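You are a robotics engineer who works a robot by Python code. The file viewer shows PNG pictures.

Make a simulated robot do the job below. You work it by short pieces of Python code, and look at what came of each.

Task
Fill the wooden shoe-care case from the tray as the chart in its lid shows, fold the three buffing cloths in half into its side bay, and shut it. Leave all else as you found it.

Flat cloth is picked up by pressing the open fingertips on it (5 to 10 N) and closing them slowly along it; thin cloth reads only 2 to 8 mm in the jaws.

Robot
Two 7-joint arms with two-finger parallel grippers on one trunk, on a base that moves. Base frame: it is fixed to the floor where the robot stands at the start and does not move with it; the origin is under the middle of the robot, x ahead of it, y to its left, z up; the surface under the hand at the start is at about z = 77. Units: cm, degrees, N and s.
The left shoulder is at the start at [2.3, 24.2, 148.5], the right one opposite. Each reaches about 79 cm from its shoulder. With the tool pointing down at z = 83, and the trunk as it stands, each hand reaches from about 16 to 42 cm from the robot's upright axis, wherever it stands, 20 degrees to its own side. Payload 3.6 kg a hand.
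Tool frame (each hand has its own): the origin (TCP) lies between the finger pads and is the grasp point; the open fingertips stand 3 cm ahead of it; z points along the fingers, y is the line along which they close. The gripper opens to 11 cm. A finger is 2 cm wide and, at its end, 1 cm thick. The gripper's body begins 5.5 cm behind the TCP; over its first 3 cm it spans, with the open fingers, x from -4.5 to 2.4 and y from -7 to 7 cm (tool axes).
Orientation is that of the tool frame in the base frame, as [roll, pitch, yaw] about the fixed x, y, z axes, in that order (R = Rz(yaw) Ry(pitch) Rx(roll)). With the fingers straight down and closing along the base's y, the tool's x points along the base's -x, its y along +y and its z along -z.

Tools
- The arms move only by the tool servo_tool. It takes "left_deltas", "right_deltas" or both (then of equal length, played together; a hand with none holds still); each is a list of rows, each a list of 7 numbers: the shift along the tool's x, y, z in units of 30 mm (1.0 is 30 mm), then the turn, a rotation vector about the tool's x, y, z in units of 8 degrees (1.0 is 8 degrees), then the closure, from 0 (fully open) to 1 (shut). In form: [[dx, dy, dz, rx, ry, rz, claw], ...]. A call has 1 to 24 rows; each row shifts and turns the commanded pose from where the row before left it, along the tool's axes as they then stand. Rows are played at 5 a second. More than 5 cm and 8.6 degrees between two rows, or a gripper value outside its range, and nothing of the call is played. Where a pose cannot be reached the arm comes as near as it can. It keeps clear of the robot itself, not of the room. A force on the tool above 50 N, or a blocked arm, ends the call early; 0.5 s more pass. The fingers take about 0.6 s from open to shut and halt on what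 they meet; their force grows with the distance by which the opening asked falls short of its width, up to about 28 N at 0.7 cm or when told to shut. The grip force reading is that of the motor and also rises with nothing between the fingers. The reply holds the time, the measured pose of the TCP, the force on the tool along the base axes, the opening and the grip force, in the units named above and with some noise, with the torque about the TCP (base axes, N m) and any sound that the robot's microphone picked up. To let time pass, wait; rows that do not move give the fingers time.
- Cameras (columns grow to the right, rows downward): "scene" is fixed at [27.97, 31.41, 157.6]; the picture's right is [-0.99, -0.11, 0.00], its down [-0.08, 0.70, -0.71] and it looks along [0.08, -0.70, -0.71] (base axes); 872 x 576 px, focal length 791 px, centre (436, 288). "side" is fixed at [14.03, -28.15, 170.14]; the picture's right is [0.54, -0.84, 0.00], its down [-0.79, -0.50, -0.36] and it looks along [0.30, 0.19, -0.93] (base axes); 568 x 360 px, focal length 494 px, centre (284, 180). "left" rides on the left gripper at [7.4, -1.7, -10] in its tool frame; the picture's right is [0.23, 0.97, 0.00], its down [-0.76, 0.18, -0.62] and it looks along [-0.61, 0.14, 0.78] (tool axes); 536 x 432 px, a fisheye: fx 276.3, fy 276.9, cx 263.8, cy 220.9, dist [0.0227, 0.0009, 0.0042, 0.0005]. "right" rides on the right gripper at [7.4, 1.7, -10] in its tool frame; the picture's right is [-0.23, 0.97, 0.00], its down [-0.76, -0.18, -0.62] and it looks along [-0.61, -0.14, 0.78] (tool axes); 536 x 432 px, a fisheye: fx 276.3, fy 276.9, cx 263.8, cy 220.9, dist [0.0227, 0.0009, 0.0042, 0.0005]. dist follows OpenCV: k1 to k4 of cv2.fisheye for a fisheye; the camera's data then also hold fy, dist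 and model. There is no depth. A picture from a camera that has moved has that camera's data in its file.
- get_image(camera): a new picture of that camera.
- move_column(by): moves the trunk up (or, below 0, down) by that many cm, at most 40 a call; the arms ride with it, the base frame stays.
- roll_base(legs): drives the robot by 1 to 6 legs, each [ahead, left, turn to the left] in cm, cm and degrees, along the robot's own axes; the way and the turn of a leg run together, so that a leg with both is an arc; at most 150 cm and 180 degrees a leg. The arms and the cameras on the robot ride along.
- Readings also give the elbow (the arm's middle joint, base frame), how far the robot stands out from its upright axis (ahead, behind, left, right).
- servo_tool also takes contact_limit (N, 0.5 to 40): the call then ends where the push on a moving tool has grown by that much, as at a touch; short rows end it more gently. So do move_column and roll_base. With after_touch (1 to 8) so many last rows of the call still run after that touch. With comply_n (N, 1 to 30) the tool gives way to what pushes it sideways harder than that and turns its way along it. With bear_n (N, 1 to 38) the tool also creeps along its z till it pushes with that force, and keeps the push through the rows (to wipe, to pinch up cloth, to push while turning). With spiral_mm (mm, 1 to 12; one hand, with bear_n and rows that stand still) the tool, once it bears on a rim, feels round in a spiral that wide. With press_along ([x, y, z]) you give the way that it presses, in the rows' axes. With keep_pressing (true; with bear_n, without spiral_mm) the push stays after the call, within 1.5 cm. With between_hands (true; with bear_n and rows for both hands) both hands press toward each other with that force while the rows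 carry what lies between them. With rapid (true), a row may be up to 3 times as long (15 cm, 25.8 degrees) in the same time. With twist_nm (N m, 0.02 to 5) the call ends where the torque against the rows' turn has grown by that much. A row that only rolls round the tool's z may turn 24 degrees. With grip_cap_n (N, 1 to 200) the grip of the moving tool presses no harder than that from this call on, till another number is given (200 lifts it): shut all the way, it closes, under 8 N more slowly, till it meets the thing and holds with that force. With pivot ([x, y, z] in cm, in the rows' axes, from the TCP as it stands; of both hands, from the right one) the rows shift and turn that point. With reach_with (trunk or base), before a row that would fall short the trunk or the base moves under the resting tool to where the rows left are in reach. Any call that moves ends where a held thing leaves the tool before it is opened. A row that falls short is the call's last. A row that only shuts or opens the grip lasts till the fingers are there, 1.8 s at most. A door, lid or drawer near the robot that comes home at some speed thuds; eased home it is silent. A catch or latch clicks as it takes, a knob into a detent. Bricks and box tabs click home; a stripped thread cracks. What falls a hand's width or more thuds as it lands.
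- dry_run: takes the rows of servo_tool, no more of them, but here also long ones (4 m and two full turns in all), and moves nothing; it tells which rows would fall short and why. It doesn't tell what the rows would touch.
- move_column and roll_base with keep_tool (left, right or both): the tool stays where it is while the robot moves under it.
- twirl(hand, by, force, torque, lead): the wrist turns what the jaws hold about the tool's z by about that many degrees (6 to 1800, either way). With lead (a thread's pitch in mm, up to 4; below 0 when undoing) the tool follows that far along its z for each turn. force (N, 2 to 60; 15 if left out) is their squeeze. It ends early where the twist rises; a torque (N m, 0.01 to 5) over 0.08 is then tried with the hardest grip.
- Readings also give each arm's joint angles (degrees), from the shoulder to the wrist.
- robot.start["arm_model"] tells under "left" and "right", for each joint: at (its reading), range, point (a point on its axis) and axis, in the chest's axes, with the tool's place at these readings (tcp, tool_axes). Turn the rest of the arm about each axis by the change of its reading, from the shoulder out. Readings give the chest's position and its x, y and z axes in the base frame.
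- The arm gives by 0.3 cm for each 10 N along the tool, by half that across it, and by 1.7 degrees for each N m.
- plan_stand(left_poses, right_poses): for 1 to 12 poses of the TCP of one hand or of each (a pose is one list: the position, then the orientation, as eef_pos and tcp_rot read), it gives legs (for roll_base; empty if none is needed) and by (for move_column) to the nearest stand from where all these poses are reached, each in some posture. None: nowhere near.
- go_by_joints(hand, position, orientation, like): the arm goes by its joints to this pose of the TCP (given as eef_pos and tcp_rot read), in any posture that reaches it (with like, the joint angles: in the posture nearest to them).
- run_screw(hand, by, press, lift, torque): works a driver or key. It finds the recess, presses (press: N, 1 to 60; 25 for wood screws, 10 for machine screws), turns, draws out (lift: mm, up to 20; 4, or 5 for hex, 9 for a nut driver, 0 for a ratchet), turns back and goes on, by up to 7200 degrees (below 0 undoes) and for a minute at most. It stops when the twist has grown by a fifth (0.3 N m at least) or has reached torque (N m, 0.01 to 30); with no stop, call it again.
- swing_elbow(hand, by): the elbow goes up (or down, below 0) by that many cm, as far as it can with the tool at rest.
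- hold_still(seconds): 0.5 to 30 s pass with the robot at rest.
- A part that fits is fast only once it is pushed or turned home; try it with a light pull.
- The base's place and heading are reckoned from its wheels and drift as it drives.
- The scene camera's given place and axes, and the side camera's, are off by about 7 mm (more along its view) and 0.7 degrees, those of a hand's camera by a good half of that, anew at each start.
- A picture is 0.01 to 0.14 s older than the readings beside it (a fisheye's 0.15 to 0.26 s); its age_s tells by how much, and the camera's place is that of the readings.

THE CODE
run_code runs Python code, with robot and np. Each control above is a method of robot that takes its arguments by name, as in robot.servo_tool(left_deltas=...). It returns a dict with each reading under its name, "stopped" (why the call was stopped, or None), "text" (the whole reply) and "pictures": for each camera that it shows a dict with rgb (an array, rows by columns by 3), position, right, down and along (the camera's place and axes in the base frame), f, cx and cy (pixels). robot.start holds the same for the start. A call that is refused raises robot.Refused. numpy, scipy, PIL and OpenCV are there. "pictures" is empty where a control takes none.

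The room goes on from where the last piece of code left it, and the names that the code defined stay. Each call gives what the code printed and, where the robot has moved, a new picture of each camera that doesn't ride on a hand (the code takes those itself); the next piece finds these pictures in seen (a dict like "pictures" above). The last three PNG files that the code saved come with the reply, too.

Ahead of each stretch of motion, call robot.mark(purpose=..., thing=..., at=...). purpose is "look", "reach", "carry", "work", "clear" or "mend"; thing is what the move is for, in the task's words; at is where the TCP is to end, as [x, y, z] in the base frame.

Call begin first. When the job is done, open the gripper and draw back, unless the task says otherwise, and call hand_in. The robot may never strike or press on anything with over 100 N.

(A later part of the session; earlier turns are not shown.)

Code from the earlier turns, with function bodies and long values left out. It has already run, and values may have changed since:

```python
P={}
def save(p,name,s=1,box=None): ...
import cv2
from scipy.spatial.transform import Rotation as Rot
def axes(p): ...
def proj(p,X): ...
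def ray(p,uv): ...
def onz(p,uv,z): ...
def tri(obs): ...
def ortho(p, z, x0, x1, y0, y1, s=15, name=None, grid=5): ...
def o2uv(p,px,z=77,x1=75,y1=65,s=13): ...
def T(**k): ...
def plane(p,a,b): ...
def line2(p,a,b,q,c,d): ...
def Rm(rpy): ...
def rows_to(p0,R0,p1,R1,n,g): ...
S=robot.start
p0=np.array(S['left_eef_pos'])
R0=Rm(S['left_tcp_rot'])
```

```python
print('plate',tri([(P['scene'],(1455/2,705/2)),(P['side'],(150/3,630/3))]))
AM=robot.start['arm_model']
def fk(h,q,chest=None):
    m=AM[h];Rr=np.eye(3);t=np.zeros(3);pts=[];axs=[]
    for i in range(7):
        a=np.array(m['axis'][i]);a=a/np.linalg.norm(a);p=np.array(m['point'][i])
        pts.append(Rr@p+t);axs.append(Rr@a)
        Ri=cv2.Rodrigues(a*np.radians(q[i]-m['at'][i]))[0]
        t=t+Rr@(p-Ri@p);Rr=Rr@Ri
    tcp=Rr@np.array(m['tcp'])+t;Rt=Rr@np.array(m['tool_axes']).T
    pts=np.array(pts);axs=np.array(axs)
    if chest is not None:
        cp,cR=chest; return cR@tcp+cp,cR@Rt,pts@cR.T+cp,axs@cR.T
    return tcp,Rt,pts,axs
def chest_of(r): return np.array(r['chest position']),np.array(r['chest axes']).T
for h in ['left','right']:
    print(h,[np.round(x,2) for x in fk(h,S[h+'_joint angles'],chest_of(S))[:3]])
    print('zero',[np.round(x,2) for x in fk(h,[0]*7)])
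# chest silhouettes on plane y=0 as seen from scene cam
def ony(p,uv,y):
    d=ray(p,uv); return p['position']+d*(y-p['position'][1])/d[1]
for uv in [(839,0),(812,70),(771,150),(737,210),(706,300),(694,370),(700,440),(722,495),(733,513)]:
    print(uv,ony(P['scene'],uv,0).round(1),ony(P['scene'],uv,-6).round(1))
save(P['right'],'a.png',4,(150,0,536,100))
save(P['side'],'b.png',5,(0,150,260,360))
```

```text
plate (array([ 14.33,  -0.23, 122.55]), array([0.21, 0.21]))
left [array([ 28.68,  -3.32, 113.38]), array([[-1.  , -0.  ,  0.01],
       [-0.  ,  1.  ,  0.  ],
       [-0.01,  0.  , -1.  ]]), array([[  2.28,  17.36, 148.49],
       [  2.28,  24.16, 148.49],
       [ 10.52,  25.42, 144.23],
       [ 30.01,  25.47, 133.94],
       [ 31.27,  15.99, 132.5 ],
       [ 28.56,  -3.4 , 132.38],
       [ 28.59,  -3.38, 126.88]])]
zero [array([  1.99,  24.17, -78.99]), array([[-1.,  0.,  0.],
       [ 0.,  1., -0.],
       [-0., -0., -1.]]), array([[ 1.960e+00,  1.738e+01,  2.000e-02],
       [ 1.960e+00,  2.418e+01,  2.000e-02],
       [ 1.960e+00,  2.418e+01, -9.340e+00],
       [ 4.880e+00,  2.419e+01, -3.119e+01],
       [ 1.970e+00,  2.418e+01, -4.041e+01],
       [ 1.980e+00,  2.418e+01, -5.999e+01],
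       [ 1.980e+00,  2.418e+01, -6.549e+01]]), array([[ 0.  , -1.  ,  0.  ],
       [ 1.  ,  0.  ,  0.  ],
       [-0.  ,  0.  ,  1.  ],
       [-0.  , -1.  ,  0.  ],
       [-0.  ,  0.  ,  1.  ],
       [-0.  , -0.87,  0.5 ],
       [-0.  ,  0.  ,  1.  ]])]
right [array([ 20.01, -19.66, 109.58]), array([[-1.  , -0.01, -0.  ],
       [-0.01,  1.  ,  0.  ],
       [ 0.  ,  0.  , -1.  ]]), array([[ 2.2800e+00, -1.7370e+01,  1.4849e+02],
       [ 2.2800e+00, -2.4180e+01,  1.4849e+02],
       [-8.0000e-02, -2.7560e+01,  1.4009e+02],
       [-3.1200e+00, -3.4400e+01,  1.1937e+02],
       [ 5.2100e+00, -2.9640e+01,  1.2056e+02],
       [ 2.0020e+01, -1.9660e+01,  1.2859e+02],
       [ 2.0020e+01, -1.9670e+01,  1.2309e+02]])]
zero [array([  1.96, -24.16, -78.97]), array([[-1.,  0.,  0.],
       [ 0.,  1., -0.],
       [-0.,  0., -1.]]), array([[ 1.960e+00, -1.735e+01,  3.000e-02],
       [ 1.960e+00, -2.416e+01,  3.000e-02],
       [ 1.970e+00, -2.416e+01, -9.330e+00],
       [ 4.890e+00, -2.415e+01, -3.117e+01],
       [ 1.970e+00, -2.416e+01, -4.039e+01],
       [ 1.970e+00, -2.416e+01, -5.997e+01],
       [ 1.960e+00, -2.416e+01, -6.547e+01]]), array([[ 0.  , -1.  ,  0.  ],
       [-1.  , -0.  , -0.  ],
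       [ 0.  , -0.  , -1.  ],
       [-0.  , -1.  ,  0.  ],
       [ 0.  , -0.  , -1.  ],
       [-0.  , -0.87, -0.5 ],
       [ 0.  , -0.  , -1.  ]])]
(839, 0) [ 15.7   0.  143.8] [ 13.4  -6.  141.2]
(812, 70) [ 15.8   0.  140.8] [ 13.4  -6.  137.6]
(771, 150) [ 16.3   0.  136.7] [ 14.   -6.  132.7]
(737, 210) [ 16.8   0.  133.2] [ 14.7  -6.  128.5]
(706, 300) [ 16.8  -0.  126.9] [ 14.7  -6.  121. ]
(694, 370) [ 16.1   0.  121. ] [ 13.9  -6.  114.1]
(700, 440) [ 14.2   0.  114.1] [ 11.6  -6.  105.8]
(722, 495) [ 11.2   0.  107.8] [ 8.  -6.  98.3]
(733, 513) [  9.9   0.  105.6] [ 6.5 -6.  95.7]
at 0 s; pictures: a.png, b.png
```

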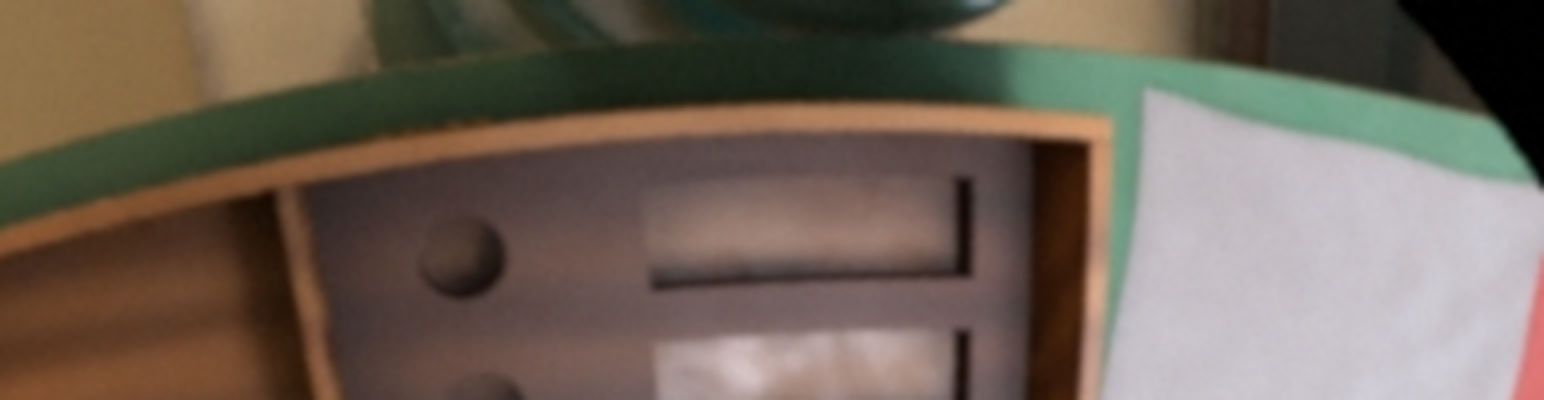

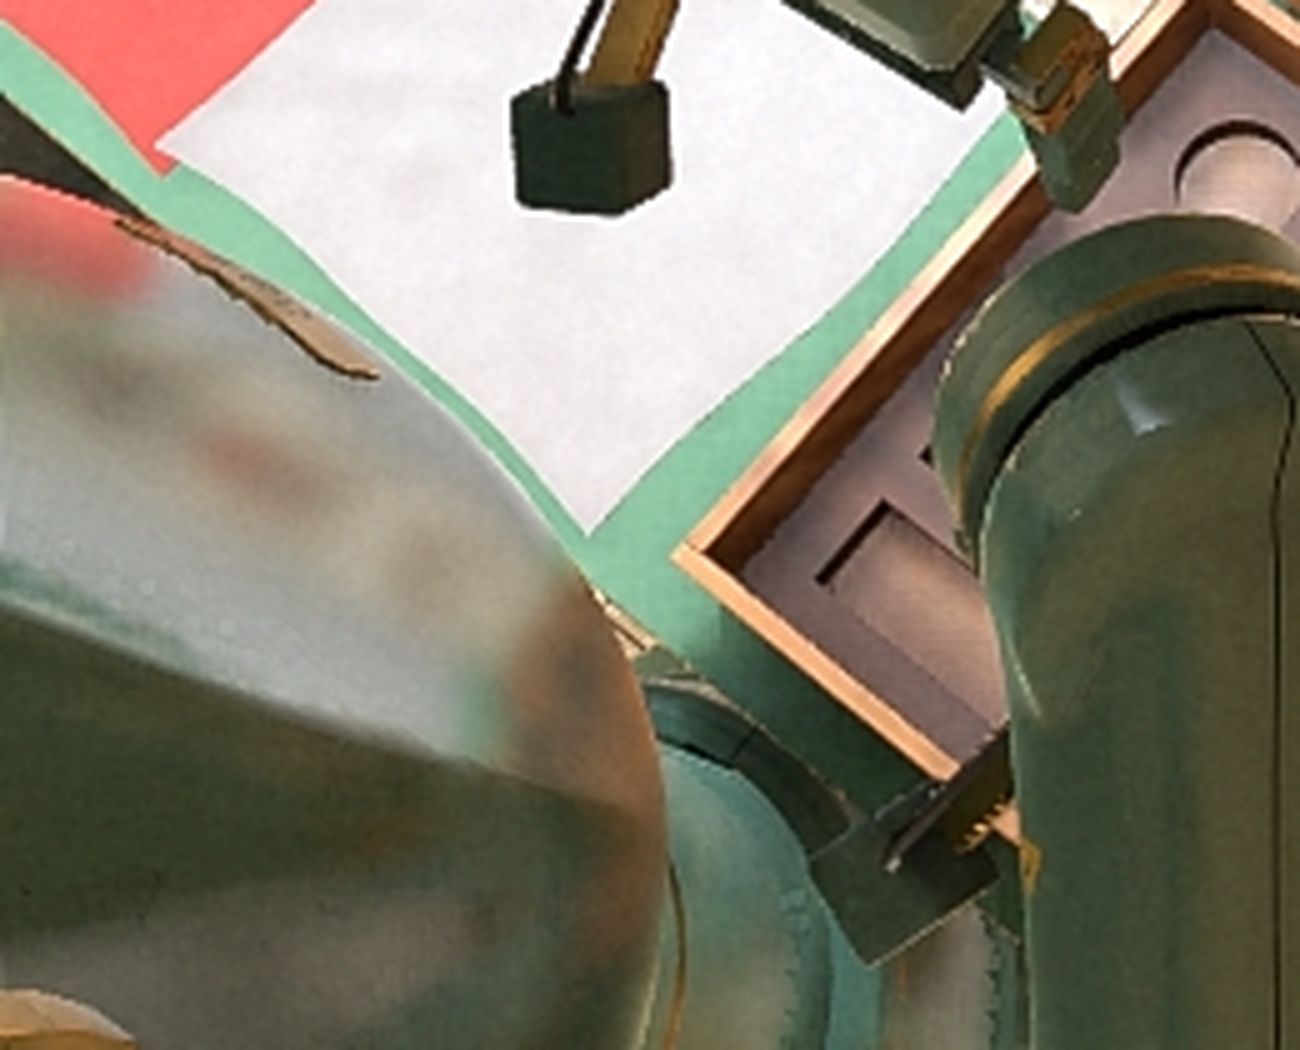

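```python
PHI=np.radians(-4.7)
def Rz(d): return Rot.from_euler('z',d,degrees=True).as_matrix()
RR=Rz(np.degrees(PHI))
def room(X): return np.asarray(X,float)@RR
def base(U): return np.asarray(U,float)@RR.T
def jac(h,q,ch):
    t,Rt,pts,axs=fk(h,q,ch)
    J=np.vstack([np.cross(axs,t-pts).T,axs.T*20]); return t,Rt,pts,J
def ik(h,q,ch,p,R,it=30):
    q=np.array(q,float); lim=np.array(AM[h]['range'])
    for i in range(it):
        t,Rt,pts,J=jac(h,q,ch)
        e=np.r_[p-t,20*Rot.from_matrix(R@Rt.T).as_rotvec()]
        if np.linalg.norm(e)<0.02: break
        w=np.ones(7)
        for k in range(3):
            Jw=J*w; dq=np.degrees(w*(Jw.T@np.linalg.solve(Jw@Jw.T+1.0*np.eye(6),e)))
            bad=((q+dq<lim[:,0]+2)&(dq<0))|((q+dq>lim[:,1]-2)&(dq>0))
            if not (bad&(w>0)).any(): break
            w[bad]=0
        q=np.clip(q+dq*min(1,12/max(1e-9,np.abs(dq).max())),lim[:,0]+2,lim[:,1]-2)
    return q,np.linalg.norm(e)
def boxd(X,lo,hi):
    d=np.maximum(np.array(lo)-X,X-np.array(hi)); return np.linalg.norm(np.maximum(d,0),axis=-1)+np.minimum(d.max(-1),0)
W=dict(lid_open=100,hinge=(44.6,85.3),lid_v=(-40.5,5.2),lid_len=30,wall_v=-43,wall_u=73)
def obst(U):
    o={}
    o['shelf']=boxd(U,[36.5,-45,129.5],[80,70,135])
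    a=np.radians(W['lid_open']); du=U[...,0]-W['hinge'][0]; dz=U[...,2]-W['hinge'][1]
    s=-du*np.cos(a)+dz*np.sin(a); n=du*np.sin(a)+dz*np.cos(a)
    o['lid']=boxd(np.stack([s,U[...,1],n],-1),[0,W['lid_v'][0],-0.2],[W['lid_len'],W['lid_v'][1],1.2])
    o['wallR']=U[...,1]-W['wall_v']; o['wallB']=W['wall_u']-U[...,0]
    o['case']=boxd(U,[14.5,-40.5,77],[44.6,5.2,85.3])
    o['table']=boxd(U,[12.3,-40,70],[73,61,77])
    return o
def spheres(h,q,ch):
    t,Rt,pts,axs=fk(h,q,ch); out=[]
    for s in np.linspace(0,1,6): out.append((*(pts[1]*(1-s)+pts[3]*s),7.0 if s in(0,1) else 6))
    for s in np.linspace(0.2,1,5): out.append((*(pts[3]*(1-s)+pts[5]*s),6 if s==1 else 5))
    out.append((*(t-Rt[:,2]*14),4.5))
    sg=-1 if h=='left' else 1
    out.append((*(t+Rt@[7.9,1.8*sg,-10.7]),2.6))
    for y in (-5,0,5):
        for x in (-3,1): out.append((*(t+Rt@[x,y,-7.3]),2.0))
    return np.array(out)
def clear(h,q,ch):
    sp=spheres(h,q,ch); o=obst(room(sp[:,:3]))
    return {k:round(float((v-sp[:,3]).min()),1) for k,v in o.items()}
def chest_at(x,y,hd,dz=0): return np.array([x,y,148.5+dz]),Rz(hd)
def Rdown(yaw): return Rm([180,0,180+yaw+np.degrees(PHI)])
def nullscan(h,q,ch,p,R,step=6):
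    res=[]
    for sg in (1,-1):
        qq=q.copy(); prev=None; part=[]
        for i in range(45):
            J=jac(h,qq,ch)[3]; n=np.linalg.svd(J)[2][-1]
            if prev is None: n=n*sg
            elif n@prev<0: n=-n
            prev=n; q2,e=ik(h,qq+n*step,ch,p,R)
            if e>0.1 or np.abs(q2-qq).max()<0.8: break
            qq=q2; part.append(qq.copy())
        res=part[::-1]+[q] if sg==1 else res+part
    return res
def simpath(h,q,poses,chs,n=8,show=True):
    q=np.array(q,float)
    for i in range(1,len(poses)):
        (p0,R0),(p1,R1)=poses[i-1],poses[i]; c0,c1=chs[i-1],chs[i]; worst={};em=0
        for s in np.linspace(0,1,n+1)[1:]:
            sl=lambda A,B:A@Rot.from_rotvec(Rot.from_matrix(A.T@B).as_rotvec()*s).as_matrix()
            ch=(c0[0]*(1-s)+c1[0]*s,sl(c0[1],c1[1]))
            q,e=ik(h,q,ch,np.array(p0)*(1-s)+np.array(p1)*s,sl(R0,R1)); em=max(em,e)
            for k,v in clear(h,q,ch).items(): worst[k]=min(worst.get(k,99),v)
        if show: print(i,np.round(p1,0),q.round(0),'elb',fk(h,q,ch)[2][3].round(0),'e%.1f'%em,{k:v for k,v in worst.items() if v<8})
    return q
ch0=chest_of(S)
print(clear('left',S['left_joint angles'],ch0),clear('right',S['right_joint angles'],ch0))
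c1=chest_at(-3,10,-55);c2=chest_at(-3,10,-55,-25)
A=np.array
poses=[(p0,R0),((31,18,102),Rdown(0)),((31,18,102),Rdown(0)),((31,18,102),Rdown(0)),((46,7.5,95),Rdown(0)),((46,7.5,84),Rdown(0)),((38,-4,95),Rdown(0)),((37,-20,84),Rdown(0)),((35,10,95),Rdown(0)),((69,23,84),Rdown(0)),((67,11,84),Rdown(-90)),((35,10,95),Rdown(-90)),((18,-6,84),Rdown(-90)),((17,-19,84),Rdown(-45))]
chs=[ch0,ch0,c1]+[c2]*20
simpath('left',S['left_joint angles'],poses,chs)
ortho(P['left'],77,40,95,-10,65,15,'a.png')
```

```text
{'shelf': 1.7, 'lid': 16.3, 'wallR': 34.9, 'wallB': 38.2, 'case': 33.4, 'table': 41.7} {'shelf': 9.0, 'lid': 22.6, 'wallR': 1.5, 'wallB': 45.4, 'case': 29.6, 'table': 37.2}
1 [ 31  18 102] [ 48.  42. -92. 108.  75. -86.  93.] elb [ 21.  43. 132.] e0.0 {'shelf': 1.6}
2 [ 31  18 102] [ 25.  76. -93. 130.  44. -66. 144.] elb [ 45.  36. 139.] e0.0 {'shelf': -5.4}
3 [ 31  18 102] [  74.  102.  -86.  142.  129. -101.  120.] elb [ 41.  43. 125.] e8.2 {'shelf': -9.1}
4 [46.  8. 95.] [ 79.  85. -98. 125. 104. -89. 118.] elb [ 46.  35. 122.] e6.6 {'shelf': -1.5, 'lid': -1.0}
5 [46.  8. 84.] [  67.   76. -105.  114.   86.  -69.  114.] elb [ 47.  32. 119.] e0.0 {'shelf': 0.8, 'lid': -1.0, 'case': 4.1}
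6 [38 -4 95] [  83.   59. -101.  122.  106.  -93.  142.] elb [ 49.  22. 121.] e0.0 {'shelf': 1.8, 'lid': -2.5, 'case': 5.4}
7 [ 37 -20  84] [ 71.  27. -98.  77. 100. -83. 128.] elb [ 43.   6. 113.] e0.0 {'shelf': 2.3, 'lid': 1.3, 'case': 4.0}
8 [35 10 95] [  79.   83. -104.  140.  101.  -91.  137.] elb [ 47.  34. 122.] e2.2 {'shelf': 1.0, 'lid': 1.7, 'case': 5.4}
9 [69 23 84] [  70.   78. -111.   59.  127.  -62.   43.] elb [ 47.  33. 119.] e0.0 {'shelf': -0.3, 'lid': 4.8, 'wallB': 0.1}
10 [67 11 84] [  70.   68. -104.   62.  118.  -68.  -28.] elb [ 48.  27. 118.] e0.0 {'shelf': 3.1, 'wallB': -1.1}
11 [35 10 95] [  81.   82. -106.  139.  102.  -91.   45.] elb [ 47.  34. 122.] e2.7 {'shelf': 0.5, 'lid': 3.4, 'wallB': 4.1}
12 [18 -6 84] [  66.   27. -108.  120.   83.  -93.   89.] elb [ 42.   7. 111.] e2.5 {'shelf': 2.1, 'lid': 2.1, 'case': 4.0}
13 [ 17 -19  84] [  67.   11. -101.   91.   93.  -91.  118.] elb [ 37.   1. 111.] e0.0 {'lid': 2.0, 'case': 4.0}
at 0 s; pictures: a.png
```

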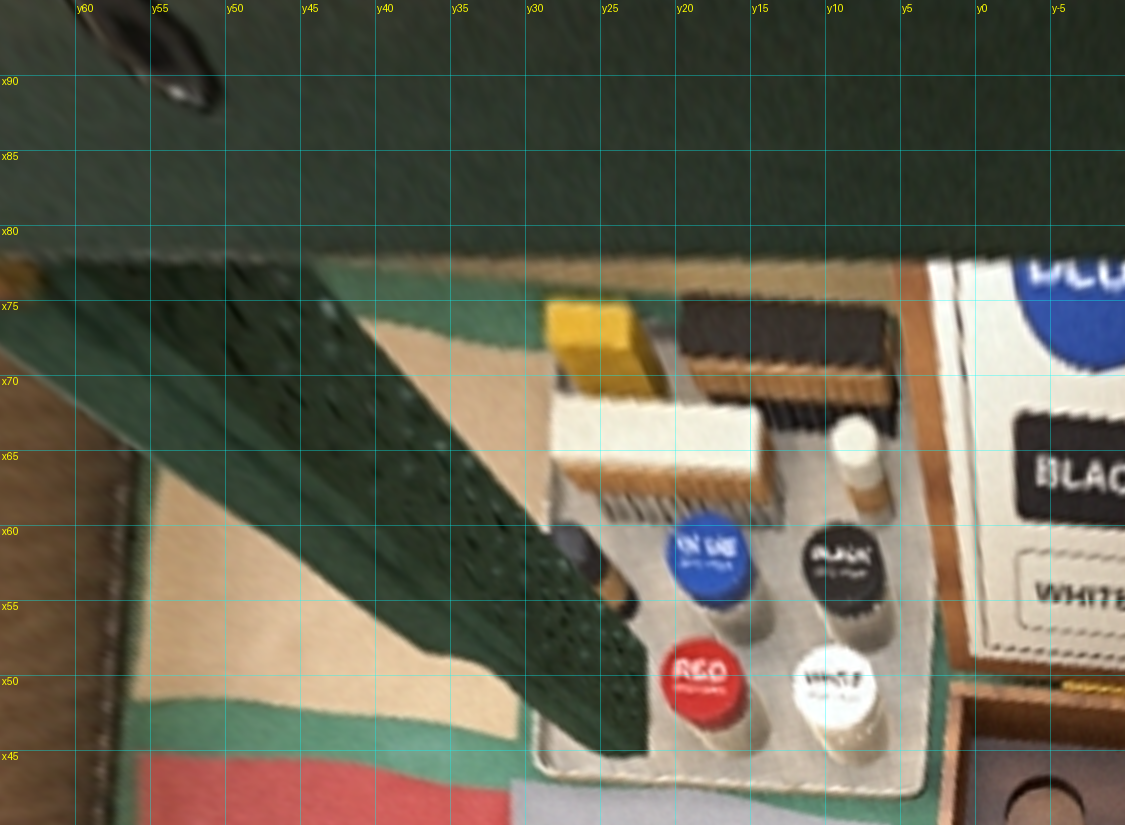

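```python
def lineZ(p,a,b,q,c,d,zs):
    n1,d1=plane(p,a,b);n2,d2=plane(q,c,d)
    for z in zs: print(room(np.linalg.solve(np.array([n1,n2,[0,0,1]]),[d1,d2,z])).round(1))
print('lid left edge side/scene'); lineZ(P['side'],(749/3,178/3),(726/3,410/3),P['scene'],(452/2,958/2),(558/2,1115/2),[86,95,105,114])
print('lid left edge left/scene'); lineZ(P['left'],(526/2,384/2),(511/2,556/2),P['scene'],(452/2,958/2),(558/2,1115/2),[86,95,105,114])
print('lid left edge left/side'); lineZ(P['left'],(526/2,384/2),(511/2,556/2),P['side'],(749/3,178/3),(726/3,410/3),[86,95,105,114])
def Rt_(yaw,tilt=0): return Rdown(yaw)@Rot.from_euler('y',-tilt,degrees=True).as_matrix()
print(Rt_(0,12)[:,2])
def chestclear(h,q,ch):
    sp=spheres(h,q,ch)[3:]; L=(sp[:,:3]-ch[0])@ch[1]
    zc=np.clip(L[:,2],-28,0); d=np.stack([L[:,0]/14.5,L[:,1]/16.5,(L[:,2]-zc)/20],1); n=np.linalg.norm(d,axis=1)
    dist=np.linalg.norm(np.c_[L[:,:2],L[:,2]-zc],axis=1)*(1-1/n)
    return float((dist-sp[:,3]).min())
def swivel(h,q,ch):
    t,Rt,pts,axs=fk(h,q,ch); s,e,w=pts[1],pts[3],pts[5]; a=(w-s)/np.linalg.norm(w-s)
    dn=np.array([0,0,-1.])-a*(-a[2]); dn/=np.linalg.norm(dn); out=np.cross(a,dn)*(1 if h=='left' else -1)
    return np.degrees(np.arctan2((e-s)@out,(e-s)@dn))
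key=[((46,7.6,83.5),-90),((69.5,23.5,83),-90),((68,11,83),-90),((46.7,23,83.5),-20),((39,-4,84),0),((37.6,-20,84),0),((18.5,-7.5,84),-90),((17.4,-19.5,84),-60),((33,10,94),-30)]
def rngs(st):
    ch=chest_at(*st); out=[]
    for p,yw in key:
        R=Rt_(yw,12); q,e=ik('left',[30,40,-50,90,60,-110,80],ch,A(p),R,80)
        if e>0.3: out.append('X%.0f'%e); continue
        ok=[]
        for qq in nullscan('left',q,ch,A(p),R,10):
            c=clear('left',qq,ch); 
            if min(c['shelf'],c['lid'],c['table'],c['case'],chestclear('left',qq,ch))>1.5: ok.append(swivel('left',qq,ch))
        out.append('%d..%d'%(min(ok),max(ok)) if ok else 'none')
    print(st,out)
for st in [(-3,10,-55,-15),(-3,10,-55,-25),(-3,15,-55,-20),(-2,8,-40,-25),(-2,12,-45,-22),(-2,5,-35,-25)]: rngs(st)
print(swivel('left',S['left_joint angles'],ch0),swivel('right',S['right_joint angles'],ch0),chestclear('right',S['right_joint angles'],ch0))
```

```text
lid left edge side/scene
[44.2  4.1 86. ]
[46.1  4.1 95. ]
[ 48.3   4.1 105. ]
[ 50.2   4.  114. ]
lid left edge left/scene
[44.3  4.  86. ]
[46.2  4.  95. ]
[ 48.4   4.  105. ]
[ 50.3   4.  114. ]
lid left edge left/side
[43.7  3.8 86. ]
[45.8  3.9 95. ]
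[ 48.    3.9 105. ]
[ 50.1   4.  114. ]
[ 0.20721256 -0.01703597 -0.9781476 ]
(-3, 10, -55, -15) ['-1..97', 'X1', '-86..83', '-103..106', '3..86', '-4..97', '9..94', '13..104', 'X17']
(-3, 10, -55, -25) ['0..118', '-137..143', '-140..142', '115..118', '0..115', '-3..118', '6..114', '12..114', 'X21']
(-3, 15, -55, -20) ['-6..106', '-126..130', '-132..126', '15..115', '4..104', '-12..126', '6..108', '21..137', 'X17']
(-2, 8, -40, -25) ['-9..115', '-136..136', '-139..139', '5..118', '1..113', '11..123', '16..111', '24..137', 'X18']
(-2, 12, -45, -22) ['-2..114', '-132..139', '-136..139', '6..115', '6..109', '5..133', '16..107', '26..136', 'X17']
(-2, 5, -35, -25) ['-4..115', '172..172', '-138..135', '-2..121', '7..114', '11..123', '21..116', '23..125', 'X18']
73.24656040950988 18.639007808506157 3.144988685212057
at 0 s; pictures: none, as the robot has not moved
```

```python
W.update(lid_open=102,hinge=(44.4,85.5),lid_v=(-40.5,4.1),wall_u=74.3)
def with_swivel(h,q,ch,p,R,sw):
    q,e=ik(h,q,ch,A(p,float),R,100)
    L=nullscan(h,q,ch,A(p,float),R,4)
    return min(L,key=lambda x:abs(swivel(h,x,ch)-sw)),e
def jointpath(h,q0,q1,ch):
    worst={}
    for s in np.linspace(0,1,15):
        q=A(q0)*(1-s)+A(q1)*s
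        c=clear(h,q,ch); c['chest']=round(chestclear(h,q,ch),1)
        for k,v in c.items(): worst[k]=min(worst.get(k,99),v)
    return {k:v for k,v in worst.items() if v<8}
c1=chest_at(-2.5,10,-45);c2=chest_at(-2.5,10,-45,-23)
for P1,sw in [((33,-8,95),25),((33,-8,95),35),((35,0,95),25),((35,5,94),20)]:
    R1=Rt_(0,0)
    q1,e=with_swivel('left',S['left_joint angles'],ch0,P1,R1,sw)
    print('---',P1,sw,q1.round(0),e,jointpath('left',S['left_joint angles'],q1,ch0),chestclear('left',q1,ch0))
    poses=[(P1,R1)]*3+[((38,10,94),Rt_(0,10)),((46.7,23,90),Rt_(0,10)),((46.7,23,83.5),Rt_(0,10)),((46.7,23,91),Rt_(0,10)),((37,8,92),Rt_(0,10)),((38,-12,92),Rt_(0,10))]
    simpath('left',q1,poses,[ch0,c1]+[c2]*20)
```

```text
--- (33, -8, 95) 25 [ 29. -12. -64.  53.  48. -93.  81.] 0.0006732675338484737 {'shelf': -2.3, 'lid': 7.8, 'chest': -0.1} -0.12085691686227662
1 [33 -8 95] [  21.   12.  -44.   75.   54. -100.  109.] elb [ 28.  20. 120.] e0.0 {'shelf': 6.5}
2 [33 -8 95] [  37.   21.  -45.  109.  115. -159.  167.] elb [ 36.  19. 103.] e0.0 {'shelf': 7.9}
3 [38 10 94] [   2.   40.  -16.  137.  103. -158.  148.] elb [ 32.  37. 101.] e0.0 {'lid': 7.1}
4 [47. 23. 90.] [ -16.   23.   26.  127.   79. -140.   86.] elb [22. 39. 98.] e0.0 {'lid': 7.6}
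5 [47. 23. 84.] [ -18.   19.   23.  118.   61. -119.   70.] elb [19. 38. 97.] e0.0 {}
6 [47. 23. 91.] [ -15.   24.   27.  128.   83. -144.   90.] elb [22. 39. 98.] e0.0 {}
7 [37  8 92] [   2.   31.  -18.  134.   96. -162.  146.] elb [29. 34. 98.] e0.0 {'lid': 6.9}
8 [ 38 -12  92] [  31.    8.  -34.   96.   79. -153.  139.] elb [ 31.  15. 100.] e0.0 {'lid': 4.5}
--- (33, -8, 95) 35 [ 33. -11. -72.  53.  55. -91.  85.] 0.0006732675338484737 {'shelf': -1.8, 'chest': 0.8} 0.7627132070530331
1 [33 -8 95] [ 26.  17. -55.  75.  60. -95. 113.] elb [ 31.  20. 122.] e0.0 {'shelf': 3.4}
2 [33 -8 95] [  44.   27.  -55.  109.  109. -142.  159.] elb [ 39.  19. 106.] e0.0 {'shelf': 4.8}
3 [38 10 94] [  16.   57.  -36.  137.   92. -129.  143.] elb [ 39.  39. 109.] e0.0 {'lid': 7.1}
4 [47. 23. 90.] [-27. 101. -18. 127.  69. -57. 110.] elb [ 41.  44. 129.] e0.0 {'shelf': -6.1, 'lid': 7.6}
5 [47. 23. 84.] [-24.  75. -15. 118.  66. -73. 100.] elb [ 36.  48. 116.] e0.0 {'shelf': -4.6}
6 [47. 23. 91.] [-28. 105. -19. 128.  69. -53. 112.] elb [ 42.  43. 131.] e0.0 {'shelf': -8.3}
7 [37  8 92] [-62. 144.  18. 135.  68. -50. 158.] elb [ 45.  21. 135.] e0.9 {'shelf': -9.2, 'lid': 6.9}
8 [ 38 -12  92] [-62. 144.  35. 118.  91. -42. 131.] elb [ 45.  20. 136.] e10.9 {'shelf': -7.5, 'lid': 3.2}
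--- (35, 0, 95) 25 [ 25.  -1. -56.  67.  50. -98.  77.] 0.003960681496747949 {'shelf': -2.7, 'lid': 7.1, 'chest': 2.8} 2.79240452968633
1 [35  0 95] [  10.   22.  -37.   89.   54. -101.  105.] elb [ 28.  28. 120.] e0.0 {'shelf': 7.6, 'lid': 7.7}
2 [35  0 95] [  30.   35.  -41.  123.  116. -154.  162.] elb [ 38.  27. 104.] e0.0 {'lid': 7.7}
3 [38 10 94] [   4.   43.  -19.  137.  100. -152.  146.] elb [ 34.  37. 102.] e0.0 {'lid': 7.1}
4 [47. 23. 90.] [ -21.   33.   22.  127.   80. -130.   89.] elb [ 24.  43. 101.] e0.0 {'lid': 7.6}
5 [47. 23. 84.] [ -22.   27.   19.  118.   63. -114.   75.] elb [21. 42. 99.] e0.0 {}
6 [47. 23. 91.] [ -21.   34.   23.  128.   83. -133.   92.] elb [ 24.  43. 101.] e0.0 {}
7 [37  8 92] [   3.   35.  -21.  134.   94. -156.  145.] elb [ 31.  35. 100.] e0.0 {'lid': 6.9}
8 [ 38 -12  92] [  31.    9.  -34.   96.   79. -152.  139.] elb [ 31.  15. 100.] e0.0 {'lid': 4.5}
--- (35, 5, 94) 20 [  18.    2.  -45.   72.   45. -100.   68.] 0.006736964834099375 {'shelf': -3.3, 'lid': 6.8, 'chest': 3.1} 3.06531937896823
1 [35  5 94] [  -2.   19.  -23.   94.   48. -102.   95.] elb [ 24.  31. 119.] e0.0 {'lid': 7.9}
2 [35  5 94] [  17.   39.  -31.  130.  115. -156.  159.] elb [ 36.  32. 102.] e0.0 {'lid': 7.9}
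3 [38 10 94] [   2.   39.  -16.  137.  103. -159.  148.] elb [ 32.  37. 101.] e0.0 {'lid': 7.4}
4 [47. 23. 90.] [ -16.   23.   26.  127.   79. -140.   86.] elb [22. 39. 98.] e0.0 {'lid': 7.6}
5 [47. 23. 84.] [ -18.   19.   23.  118.   61. -120.   69.] elb [19. 38. 97.] e0.0 {}
6 [47. 23. 91.] [ -15.   23.   27.  128.   83. -145.   89.] elb [22. 39. 98.] e0.0 {}
7 [37  8 92] [   1.   31.  -18.  134.   96. -162.  146.] elb [29. 34. 98.] e0.0 {'lid': 6.9}
8 [ 38 -12  92] [  31.    8.  -34.   96.   79. -153.  139.] elb [ 31.  15. 100.] e0.0 {'lid': 4.5}
at 0 s; pictures: none, as the robot has not moved
```

```python
from scipy.spatial.transform import Slerp
ST=dict(S); CMD={}
def meas(h): return np.array(ST[h+'_eef_pos'],float),Rm(ST[h+'_tcp_rot'])
for h in ['left','right']: CMD[h]=(*meas(h),0.0)
def upd(r,show=('left',)):
    for k,v in r.items():
        if k!='pictures': ST[k]=v
    if r.get('stopped'): print('STOPPED:',r['stopped'])
    extra=[k for k in r if k not in S and k not in('pictures',)]
    for k in extra: print('  ',k,':',r[k])
    ch=chest_of(ST)
    for h in show:
        q=ST[h+'_joint angles']
        print(h,'t',ST['time_s'],'pos',ST[h+'_eef_pos'],'rot',ST[h+'_tcp_rot'],'F',ST[h+'_contact_force'],'open',ST[h+'_opening'],ST[h+'_finger_force'])
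        print('   q',np.round(q).astype(int).tolist(),'elb',np.round(ST[h+'_elbow']).tolist(),'sw %.0f'%swivel(h,q,ch),{k:v for k,v in clear(h,q,ch).items() if v<6},'cmd err',(meas(h)[0]-CMD[h][0]).round(2))
    return r
def resync(hs=('left','right')):
    for h in hs: CMD[h]=(*meas(h),CMD[h][2])
def clo(w): return float(np.clip(1-w/11.0,0,1))
def dense(start,wps,blend):
    # polyline in (pos, quat, grip) with rounded corners
    Ps=[A(start[0],float)]+[A(w[0],float) for w in wps]; Rs=[start[1]]+[w[1] for w in wps]; G=[start[2]]+[w[2] for w in wps]
    n=len(Ps); sl=Slerp(np.arange(n),Rot.from_matrix(np.array(Rs))); Ps=np.array(Ps)
    L=np.maximum(np.linalg.norm(np.diff(Ps,axis=0),axis=1),1e-6)
    t=np.linspace(0,n-1,(n-1)*100+1); X=np.stack([np.interp(t,np.arange(n),Ps[:,k]) for k in range(3)],1)
    for i in range(1,n-1):
        b=blend[i-1] if np.ndim(blend) else blend
        b=min(b,L[i-1]*0.49,L[i]*0.49)
        if b<0.05: continue
        ta,tb=i-b/L[i-1],i+b/L[i]; a=Ps[i]+(Ps[i-1]-Ps[i])*b/L[i-1]; c=Ps[i]+(Ps[i+1]-Ps[i])*b/L[i]
        m=(t>ta)&(t<tb); s=np.interp(t[m],[ta,i,tb],[0,.5,1])[:,None]
        X[m]=(1-s)**2*a+2*s*(1-s)*Ps[i]+s**2*c
    return t,X,sl,np.interp(t,np.arange(n),G)
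def plan(h,wps,v=3.5,w=7.5,blend=3,n=None,start=None,ease=True):
    start=start or CMD[h]
    t,X,sl,G=dense(start,wps,blend); Q=sl(t)
    c=np.maximum.reduce([np.linalg.norm(np.diff(X,axis=0),axis=1)/v,np.degrees((Q[:-1].inv()*Q[1:]).magnitude())/w,np.abs(np.diff(G))/0.34,np.full(len(t)-1,1e-7)])
    s=np.r_[0,np.cumsum(c)]
    if n is None: n=max(1,int(np.ceil(s[-1]+(1.4 if ease and s[-1]>1 else 0))))
    wt=np.ones(n)
    if ease and n>=3: wt[0]=0.55;wt[-1]=0.35
    if ease and n>=6: wt[-2]=0.75
    ss=np.cumsum(wt)/wt.sum()*s[-1]; tt=np.clip(np.interp(ss,s,t),0,t[-1])
    return [(np.array([np.interp(x,t,X[:,k]) for k in range(3)]),sl(x).as_matrix(),float(np.interp(x,t,G))) for x in tt]
def to_rows(start,poses):
    p,R=start[0],start[1]; rows=[]
    for p1,R1,g in poses:
        rows.append([float(x) for x in [*(R.T@(p1-p)/3),*(np.degrees(Rot.from_matrix(R.T@R1).as_rotvec())/8),np.clip(g,0,1)]]); p,R=p1,R1
    return rows
def simrun(h,poses,q=None,ch=None,show=True):
    q=A(ST[h+'_joint angles'],float) if q is None else q; ch=ch or chest_of(ST); worst={};em=0
    for p,R,g in poses:
        q,e=ik(h,q,ch,p,R); em=max(em,e); c=clear(h,q,ch); c['chest']=round(chestclear(h,q,ch),1)
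        for k,v in c.items(): worst[k]=min(worst.get(k,99),v)
    if show: print('sim',h,len(poses),'rows q',q.round().astype(int).tolist(),'elb',fk(h,q,ch)[2][3].round().tolist(),'sw %.0f'%swivel(h,q,ch),'e%.1f'%em,{k:v for k,v in worst.items() if v<6})
    return q,worst,em
def play(left=None,right=None,quiet=False,**kw):
    d={h:p for h,p in (('left',left),('right',right)) if p}
    n=max(len(p) for p in d.values())
    for h in d: d[h]=list(d[h])+[d[h][-1]]*(n-len(d[h]))
    k=int(np.ceil(n/24)); cuts=np.linspace(0,n,k+1).round().astype(int)
    for a,b in zip(cuts[:-1],cuts[1:]):
        r=robot.servo_tool(**{h+'_deltas':to_rows(CMD[h],d[h][a:b]) for h in d},**kw)
        for h in d: CMD[h]=d[h][b-1]
        upd(r,show=() if quiet else tuple(d))
        if r['stopped'] or any(x in kw for x in('bear_n','comply_n')):
            resync(tuple(d))
            if r['stopped']: break
    return r
def dry(h,poses):
    print(robot.dry_run(**{h+'_deltas':to_rows(CMD[h],poses[:24])})['text'])
def pic(c): return robot.get_image(camera=c)['pictures'][c]
pl=plan('left',[((31,-5,96),Rt_(0,0),0)])
q1,_,_=simrun('left',pl); dry('left',pl)
c1=chest_at(-2.5,10,-42);c2=chest_at(-2.5,10,-42,-22)
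for sw in (60,40,25):
    q2,e=with_swivel('left',q1,ch0,pl[-1][0],pl[-1][1],sw); print(sw,fk('left',q2,ch0)[2][3].round())
    simpath('left',q2,[pl[-1][:2]]*3,[ch0,c1,c2])
```

```text
sim left 7 rows q [45, -1, -96, 69, 72, -85, 99] elb [24.0, 21.0, 126.0] sw 64 e0.0 {'shelf': 1.3, 'chest': 4.3}
every row is in reach
60 [ 23.  21. 125.]
1 [31. -5. 96.] [ 41.  24. -85.  83.  71. -84. 126.] elb [ 37.  21. 126.] e0.0 {'shelf': -3.4}
2 [31. -5. 96.] [  64.   34.  -82.  115.  105. -113.  154.] elb [ 44.  21. 115.] e0.0 {'shelf': -2.1}
40 [ 19.  20. 122.]
1 [31. -5. 96.] [ 25.  20. -60.  83.  62. -98. 118.] elb [ 31.  23. 122.] e0.0 {'shelf': 3.7}
2 [31. -5. 96.] [  45.   28.  -60.  115.  109. -140.  161.] elb [ 39.  22. 107.] e0.0 {'shelf': 5.1}
25 [ 16.  19. 121.]
1 [31. -5. 96.] [  17.   14.  -46.   83.   54. -104.  112.] elb [ 27.  23. 120.] e0.0 {}
2 [31. -5. 96.] [  41.   26.  -55.  115.  112. -148.  165.] elb [ 38.  21. 105.] e0.0 {}
at 0 s; pictures: scene, side
```

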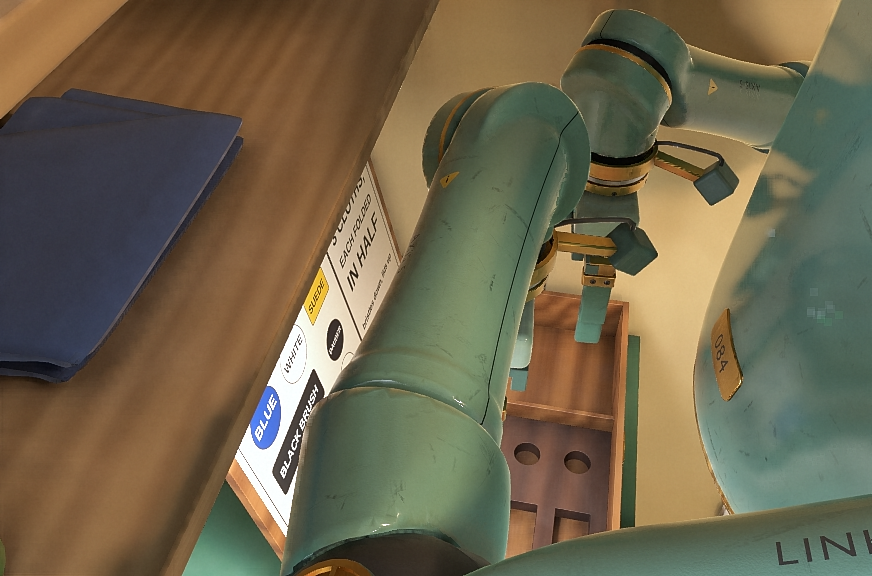

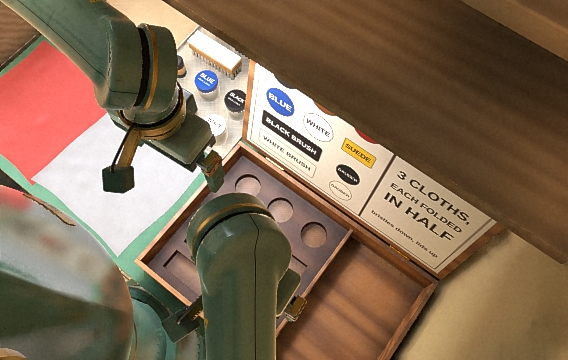

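```python
robot.mark(purpose='reach',thing='first jar on the tray',at=[30,0,96])
pl=plan('left',[((30,0,96),Rt_(0,0),clo(7))],v=3)
simrun('left',pl)
play(left=pl)
V1=pic('left'); save(V1,'a.png',2)
```

```text
sim left 8 rows q [45, 9, -97, 80, 70, -85, 101] elb [24.0, 26.0, 126.0] sw 67 e0.0 {'shelf': 1.6, 'chest': 4.1}
   left joints allow a turn about the tool's z of : [280.0, -90.0]
left t 2.2 pos [29.97, -0.02, 96.02] rot [180.0, 0.0, 175.4] F [-0.1, 0.0, 0.2] open 6.91 0.0
   q [45, 9, -97, 80, 71, -85, 102] elb [24.0, 26.0, 126.0] sw 68 {} cmd err [-0.03 -0.02  0.02]
at 2 s; pictures: scene, side, a.png
```

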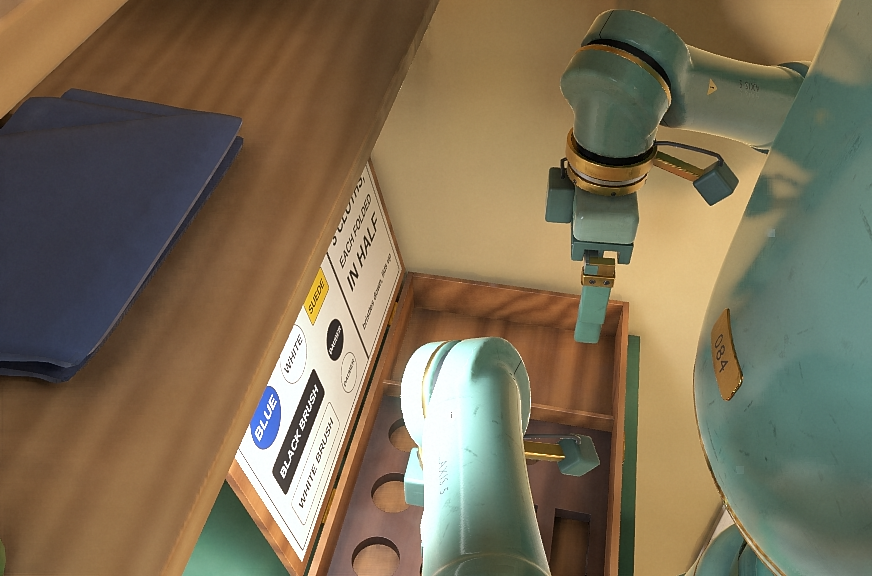

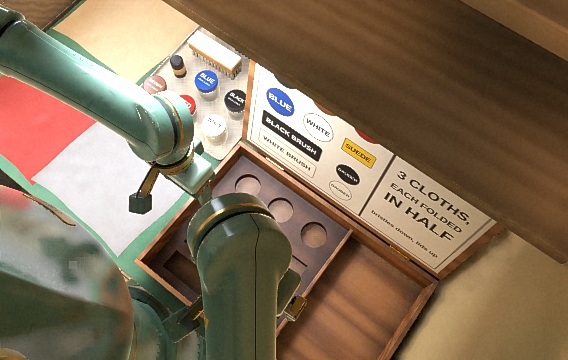

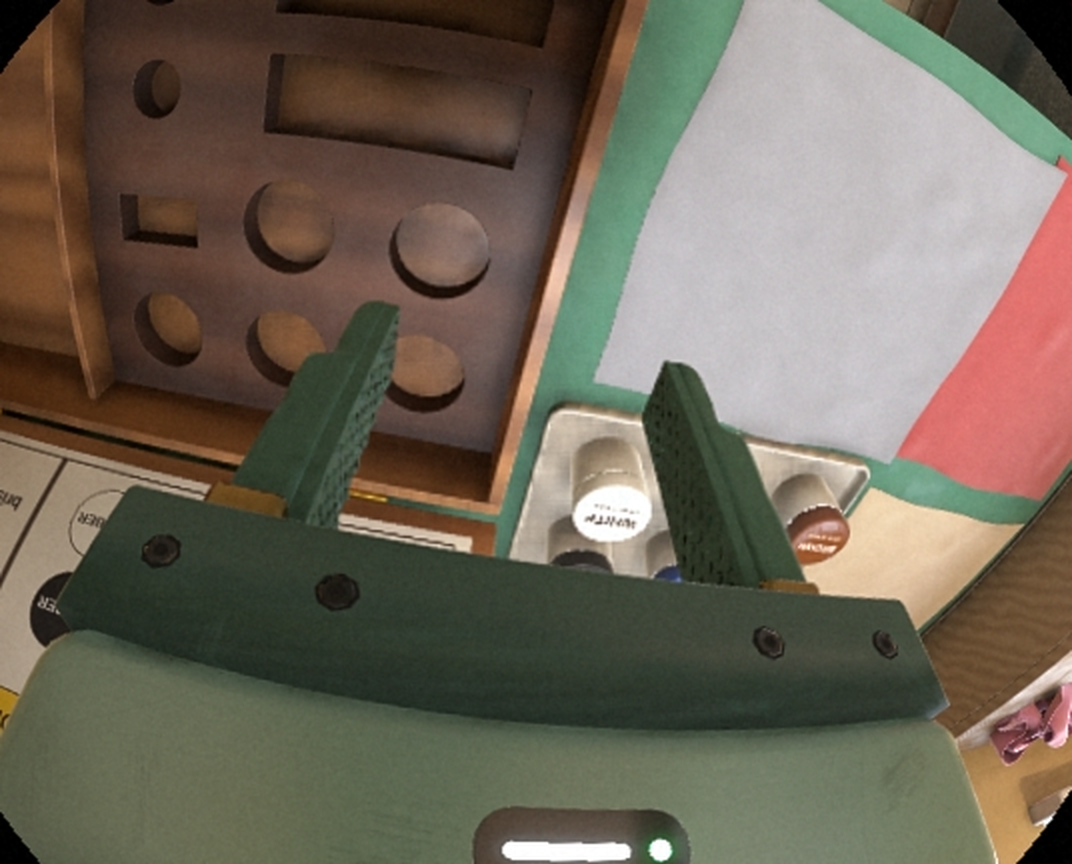

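```python
SC1=seen['scene'];SD1=seen['side']
def t2(name,a,b,*more):
    X,e=tri([(P['left'],A(a)/2),(V1,A(b)/2),*more]); print(name,room(X).round(2),e)
n1,d1=plane(P['left'],A((1072,415))/2,A((908,612))/2);n2,d2=plane(V1,A((1072,637))/2,A((955,730))/2)
for x in (40,50,60): print('panel',room(np.linalg.solve(A([n1,n2,[1,0,0]]),[d1,d2,x])).round(1))
t2('grey far right',(596,298),(593,381))
t2('grey near left',(937,178),(1066,170))
t2('grey far left',(808,381),(890,462))
t2('red far left',(942,436),(1037,499))
t2('case far left outer',(530,375),(499,513),(SC1,(303,570)))
t2('slot far-left',(561,152),(514,169))
t2('slot far-right',(406,107),(264,131))
t2('slot near-left',(578,108),(531,90))
t2('slot near-right',(419,61),(271,54))
t2('suede fl',(343,177),(198,248))
t2('suede fr',(283,167),(122,240))
t2('div far',(232,281),(93,399))
t2('white top',(604,388),(611,514),(SD1,(214.5,125)))
print('brown',room(tri([(V1,A((819,538))/2),(SD1,(154,85))])[0]))
save(SD1,'a.png',6,(130,20,260,160))
q=A(ST['left_joint angles'])
for sw in (35,28,20):
    q2,e=with_swivel('left',q,ch0,*CMD['left'][:2],sw); print(sw,fk('left',q2,ch0)[2][3].round(1))
    simpath('left',q2,[CMD['left'][:2]]*3,[ch0,c1,c2])
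```

```text
panel [35.3 59.1 90.8]
panel [45.2 60.9 90.5]
panel [55.  62.7 90.1]
grey far right [39.17  8.81 77.5 ] [0.09 0.09]
grey near left [14.81 34.66 77.87] [0.14 0.14]
grey far left [39.6  33.29 78.35] [0.04 0.04]
red far left [39.91 58.72 77.45] [0.21 0.21]
case far left outer [43.43  3.62 86.63] [0.34 0.81 0.99]
slot far-left [27.37  1.24 80.32] [0.05 0.05]
slot far-right [ 27.31 -10.82  80.24] [0.01 0.01]
slot near-left [23.6   1.09 82.7 ] [0.08 0.08]
slot near-right [ 23.65 -10.73  80.44] [0.04 0.04]
suede fl [ 33.77 -14.45  80.39] [0.03 0.03]
suede fr [ 33.88 -19.64  80.32] [0.13 0.13]
div far [ 43.88 -22.46  82.47] [0.15 0.15]
white top [43.87 10.76 84.08] [0.31 0.2  0.17]
brown [43.6291181  26.45385896 83.42      ]
35 [ 16.1  24.8 120.4]
1 [30. -0. 96.] [  15.   24.  -53.   94.   58. -101.  118.] elb [ 29.  28. 121.] e0.0 {'shelf': 6.2}
2 [30. -0. 96.] [  37.   34.  -55.  126.  113. -146.  167.] elb [ 39.  26. 106.] e0.0 {'shelf': 7.5}
28 [ 14.6  24.1 119.7]
1 [30. -0. 96.] [  11.   21.  -46.   94.   55. -104.  114.] elb [ 27.  28. 120.] e0.0 {}
2 [30. -0. 96.] [  39.   34.  -57.  126.  112. -144.  166.] elb [ 39.  26. 106.] e0.0 {}
20 [ 12.4  22.7 118.9]
1 [30. -0. 96.] [   5.   15.  -36.   94.   50. -108.  108.] elb [ 23.  28. 118.] e0.0 {}
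2 [30. -0. 96.] [  36.   33.  -54.  126.  114. -149.  169.] elb [ 38.  26. 105.] e0.0 {}
at 2 s; pictures: a.png
```

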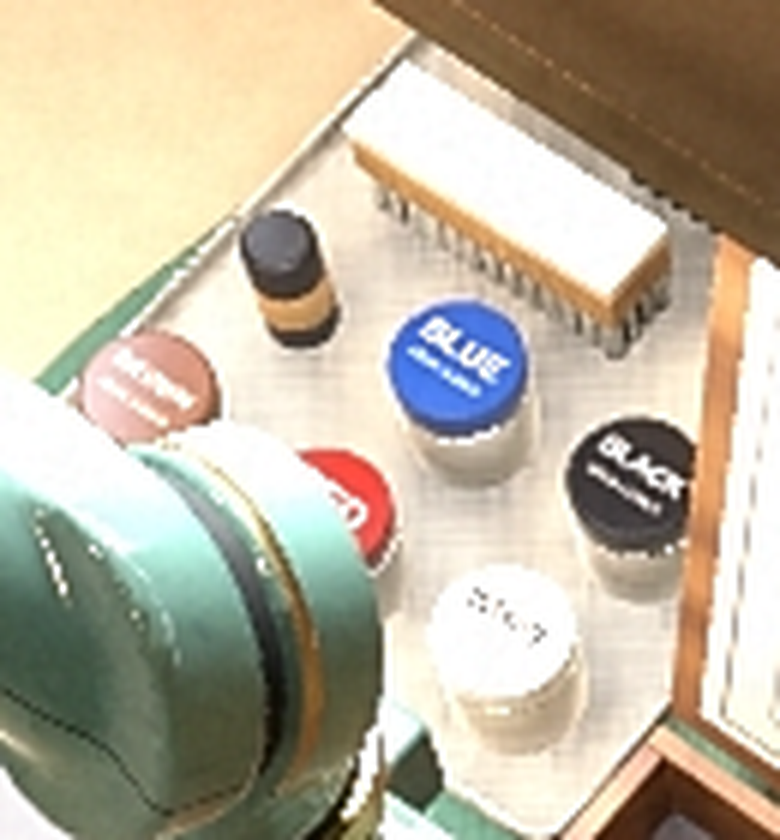

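```python
robot.mark(purpose='reach',thing='stand for the tray and the case',at=[30,0,96])
upd(robot.swing_elbow(hand='left',by=-5.5))
if swivel('left',ST['left_joint angles'],chest_of(ST))<45:
    r=upd(robot.roll_base(legs=[[-6.0,8.6,-42]],keep_tool='left'),show=('left','right'))
    print(r['text'])
    resync()
```

```text
left t 3.4 pos [29.96, 0.02, 96.03] rot [180.0, 0.0, 175.3] F [0.0, -0.1, 0.0] open 6.91 0.1
   q [26, 7, -70, 80, 58, -101, 91] elb [17.0, 25.0, 121.0] sw 37 {} cmd err [-0.04  0.02  0.03]
left t 9.8 pos [29.75, -0.77, 96.02] rot [-180.0, 0.0, 174.6] F [0.0, -0.2, 0.2] open 6.91 0.1
   q [16, 25, -54, 95, 58, -101, 119] elb [30.0, 28.0, 121.0] sw 43 {'shelf': 5.4} cmd err [-0.25 -0.77  0.02]
right t 9.8 pos [-1.22, -18.44, 109.52] rot [-180.0, 0.0, 137.4] F [0.1, 0.2, -0.2] open 11.0 0.1
   q [-15, 21, -23, 138, 130, 152, 150] elb [-28.0, -13.0, 119.0] sw 19 {} cmd err [-21.29   1.26  -0.05]
time_s: 9.8
left_eef_pos: [29.75, -0.77, 96.02]
left_tcp_rot: [-180.0, 0.0, 174.6]
left_contact_force: [0.0, -0.2, 0.2]
left_moment: [0.03, -0.01, 0.0]
left_opening: 6.91
left_finger_force: 0.1
left_joint angles: [15.9, 25.3, -54.5, 94.7, 58.5, -100.9, 119.3]
left_elbow: [30.1, 27.7, 120.69]
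right_eef_pos: [-1.22, -18.44, 109.52]
right_tcp_rot: [-180.0, 0.0, 137.4]
right_contact_force: [0.1, 0.2, -0.2]
right_moment: [-0.03, 0.02, 0.0]
right_opening: 11.0
right_finger_force: 0.1
right_joint angles: [-15.2, 21.2, -22.6, 138.0, 130.5, 151.7, 150.4]
right_elbow: [-28.19, -13.4, 119.3]
trunk travel left (down, up): [-59.8, 16.5]
robot x, y, heading: [-2.42, 9.41, -42.8]
stands out: [36.0, 33.0, 43.0, 42.0]
chest position: [-2.33, 9.46, 148.44]
chest axes: [[0.7329, -0.6803, -0.0078], [0.6803, 0.7329, 0.0004], [0.0055, -0.0055, 1.0]]
at 10 s; pictures: scene, side
```

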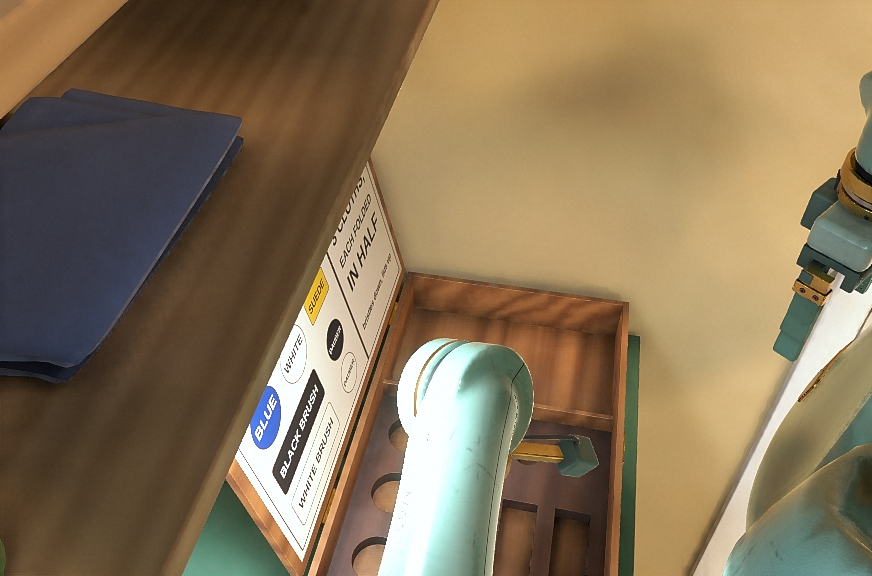

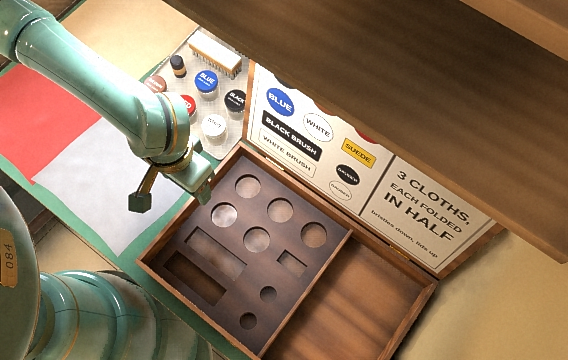

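```python
V2=pic('left')
r=upd(robot.move_column(by=-22,keep_tool='left'),show=('left','right'))
print(ST['chest position'],ST['chest axes'],ST['robot x, y, heading'],ST['stands out'])
resync()
V3=pic('left')
```

```text
left t 13.5 pos [29.77, -0.77, 96.12] rot [-180.0, 0.2, 174.7] F [-0.1, 0.0, -0.1] open 6.91 0.2
   q [44, 36, -60, 132, 113, -145, 173] elb [42.0, 24.0, 106.0] sw 56 {} cmd err [0.02 0.   0.1 ]
right t 13.5 pos [-1.24, -18.43, 87.59] rot [180.0, 0.0, 137.3] F [0.0, -0.1, 0.2] open 11.0 0.1
   q [-17, 21, -22, 142, 129, 149, 152] elb [-28.0, -13.0, 98.0] sw 15 {} cmd err [-2.000e-02  1.000e-02 -2.193e+01]
[-0.19, 7.53, 126.4] [[0.7302, -0.6776, -0.0873], [0.6802, 0.733, 0.0], [0.064, -0.0594, 0.9962]] [-2.42, 9.4, -42.8] [36.0, 33.0, 48.0, 41.0]
at 14 s; pictures: scene, side
```

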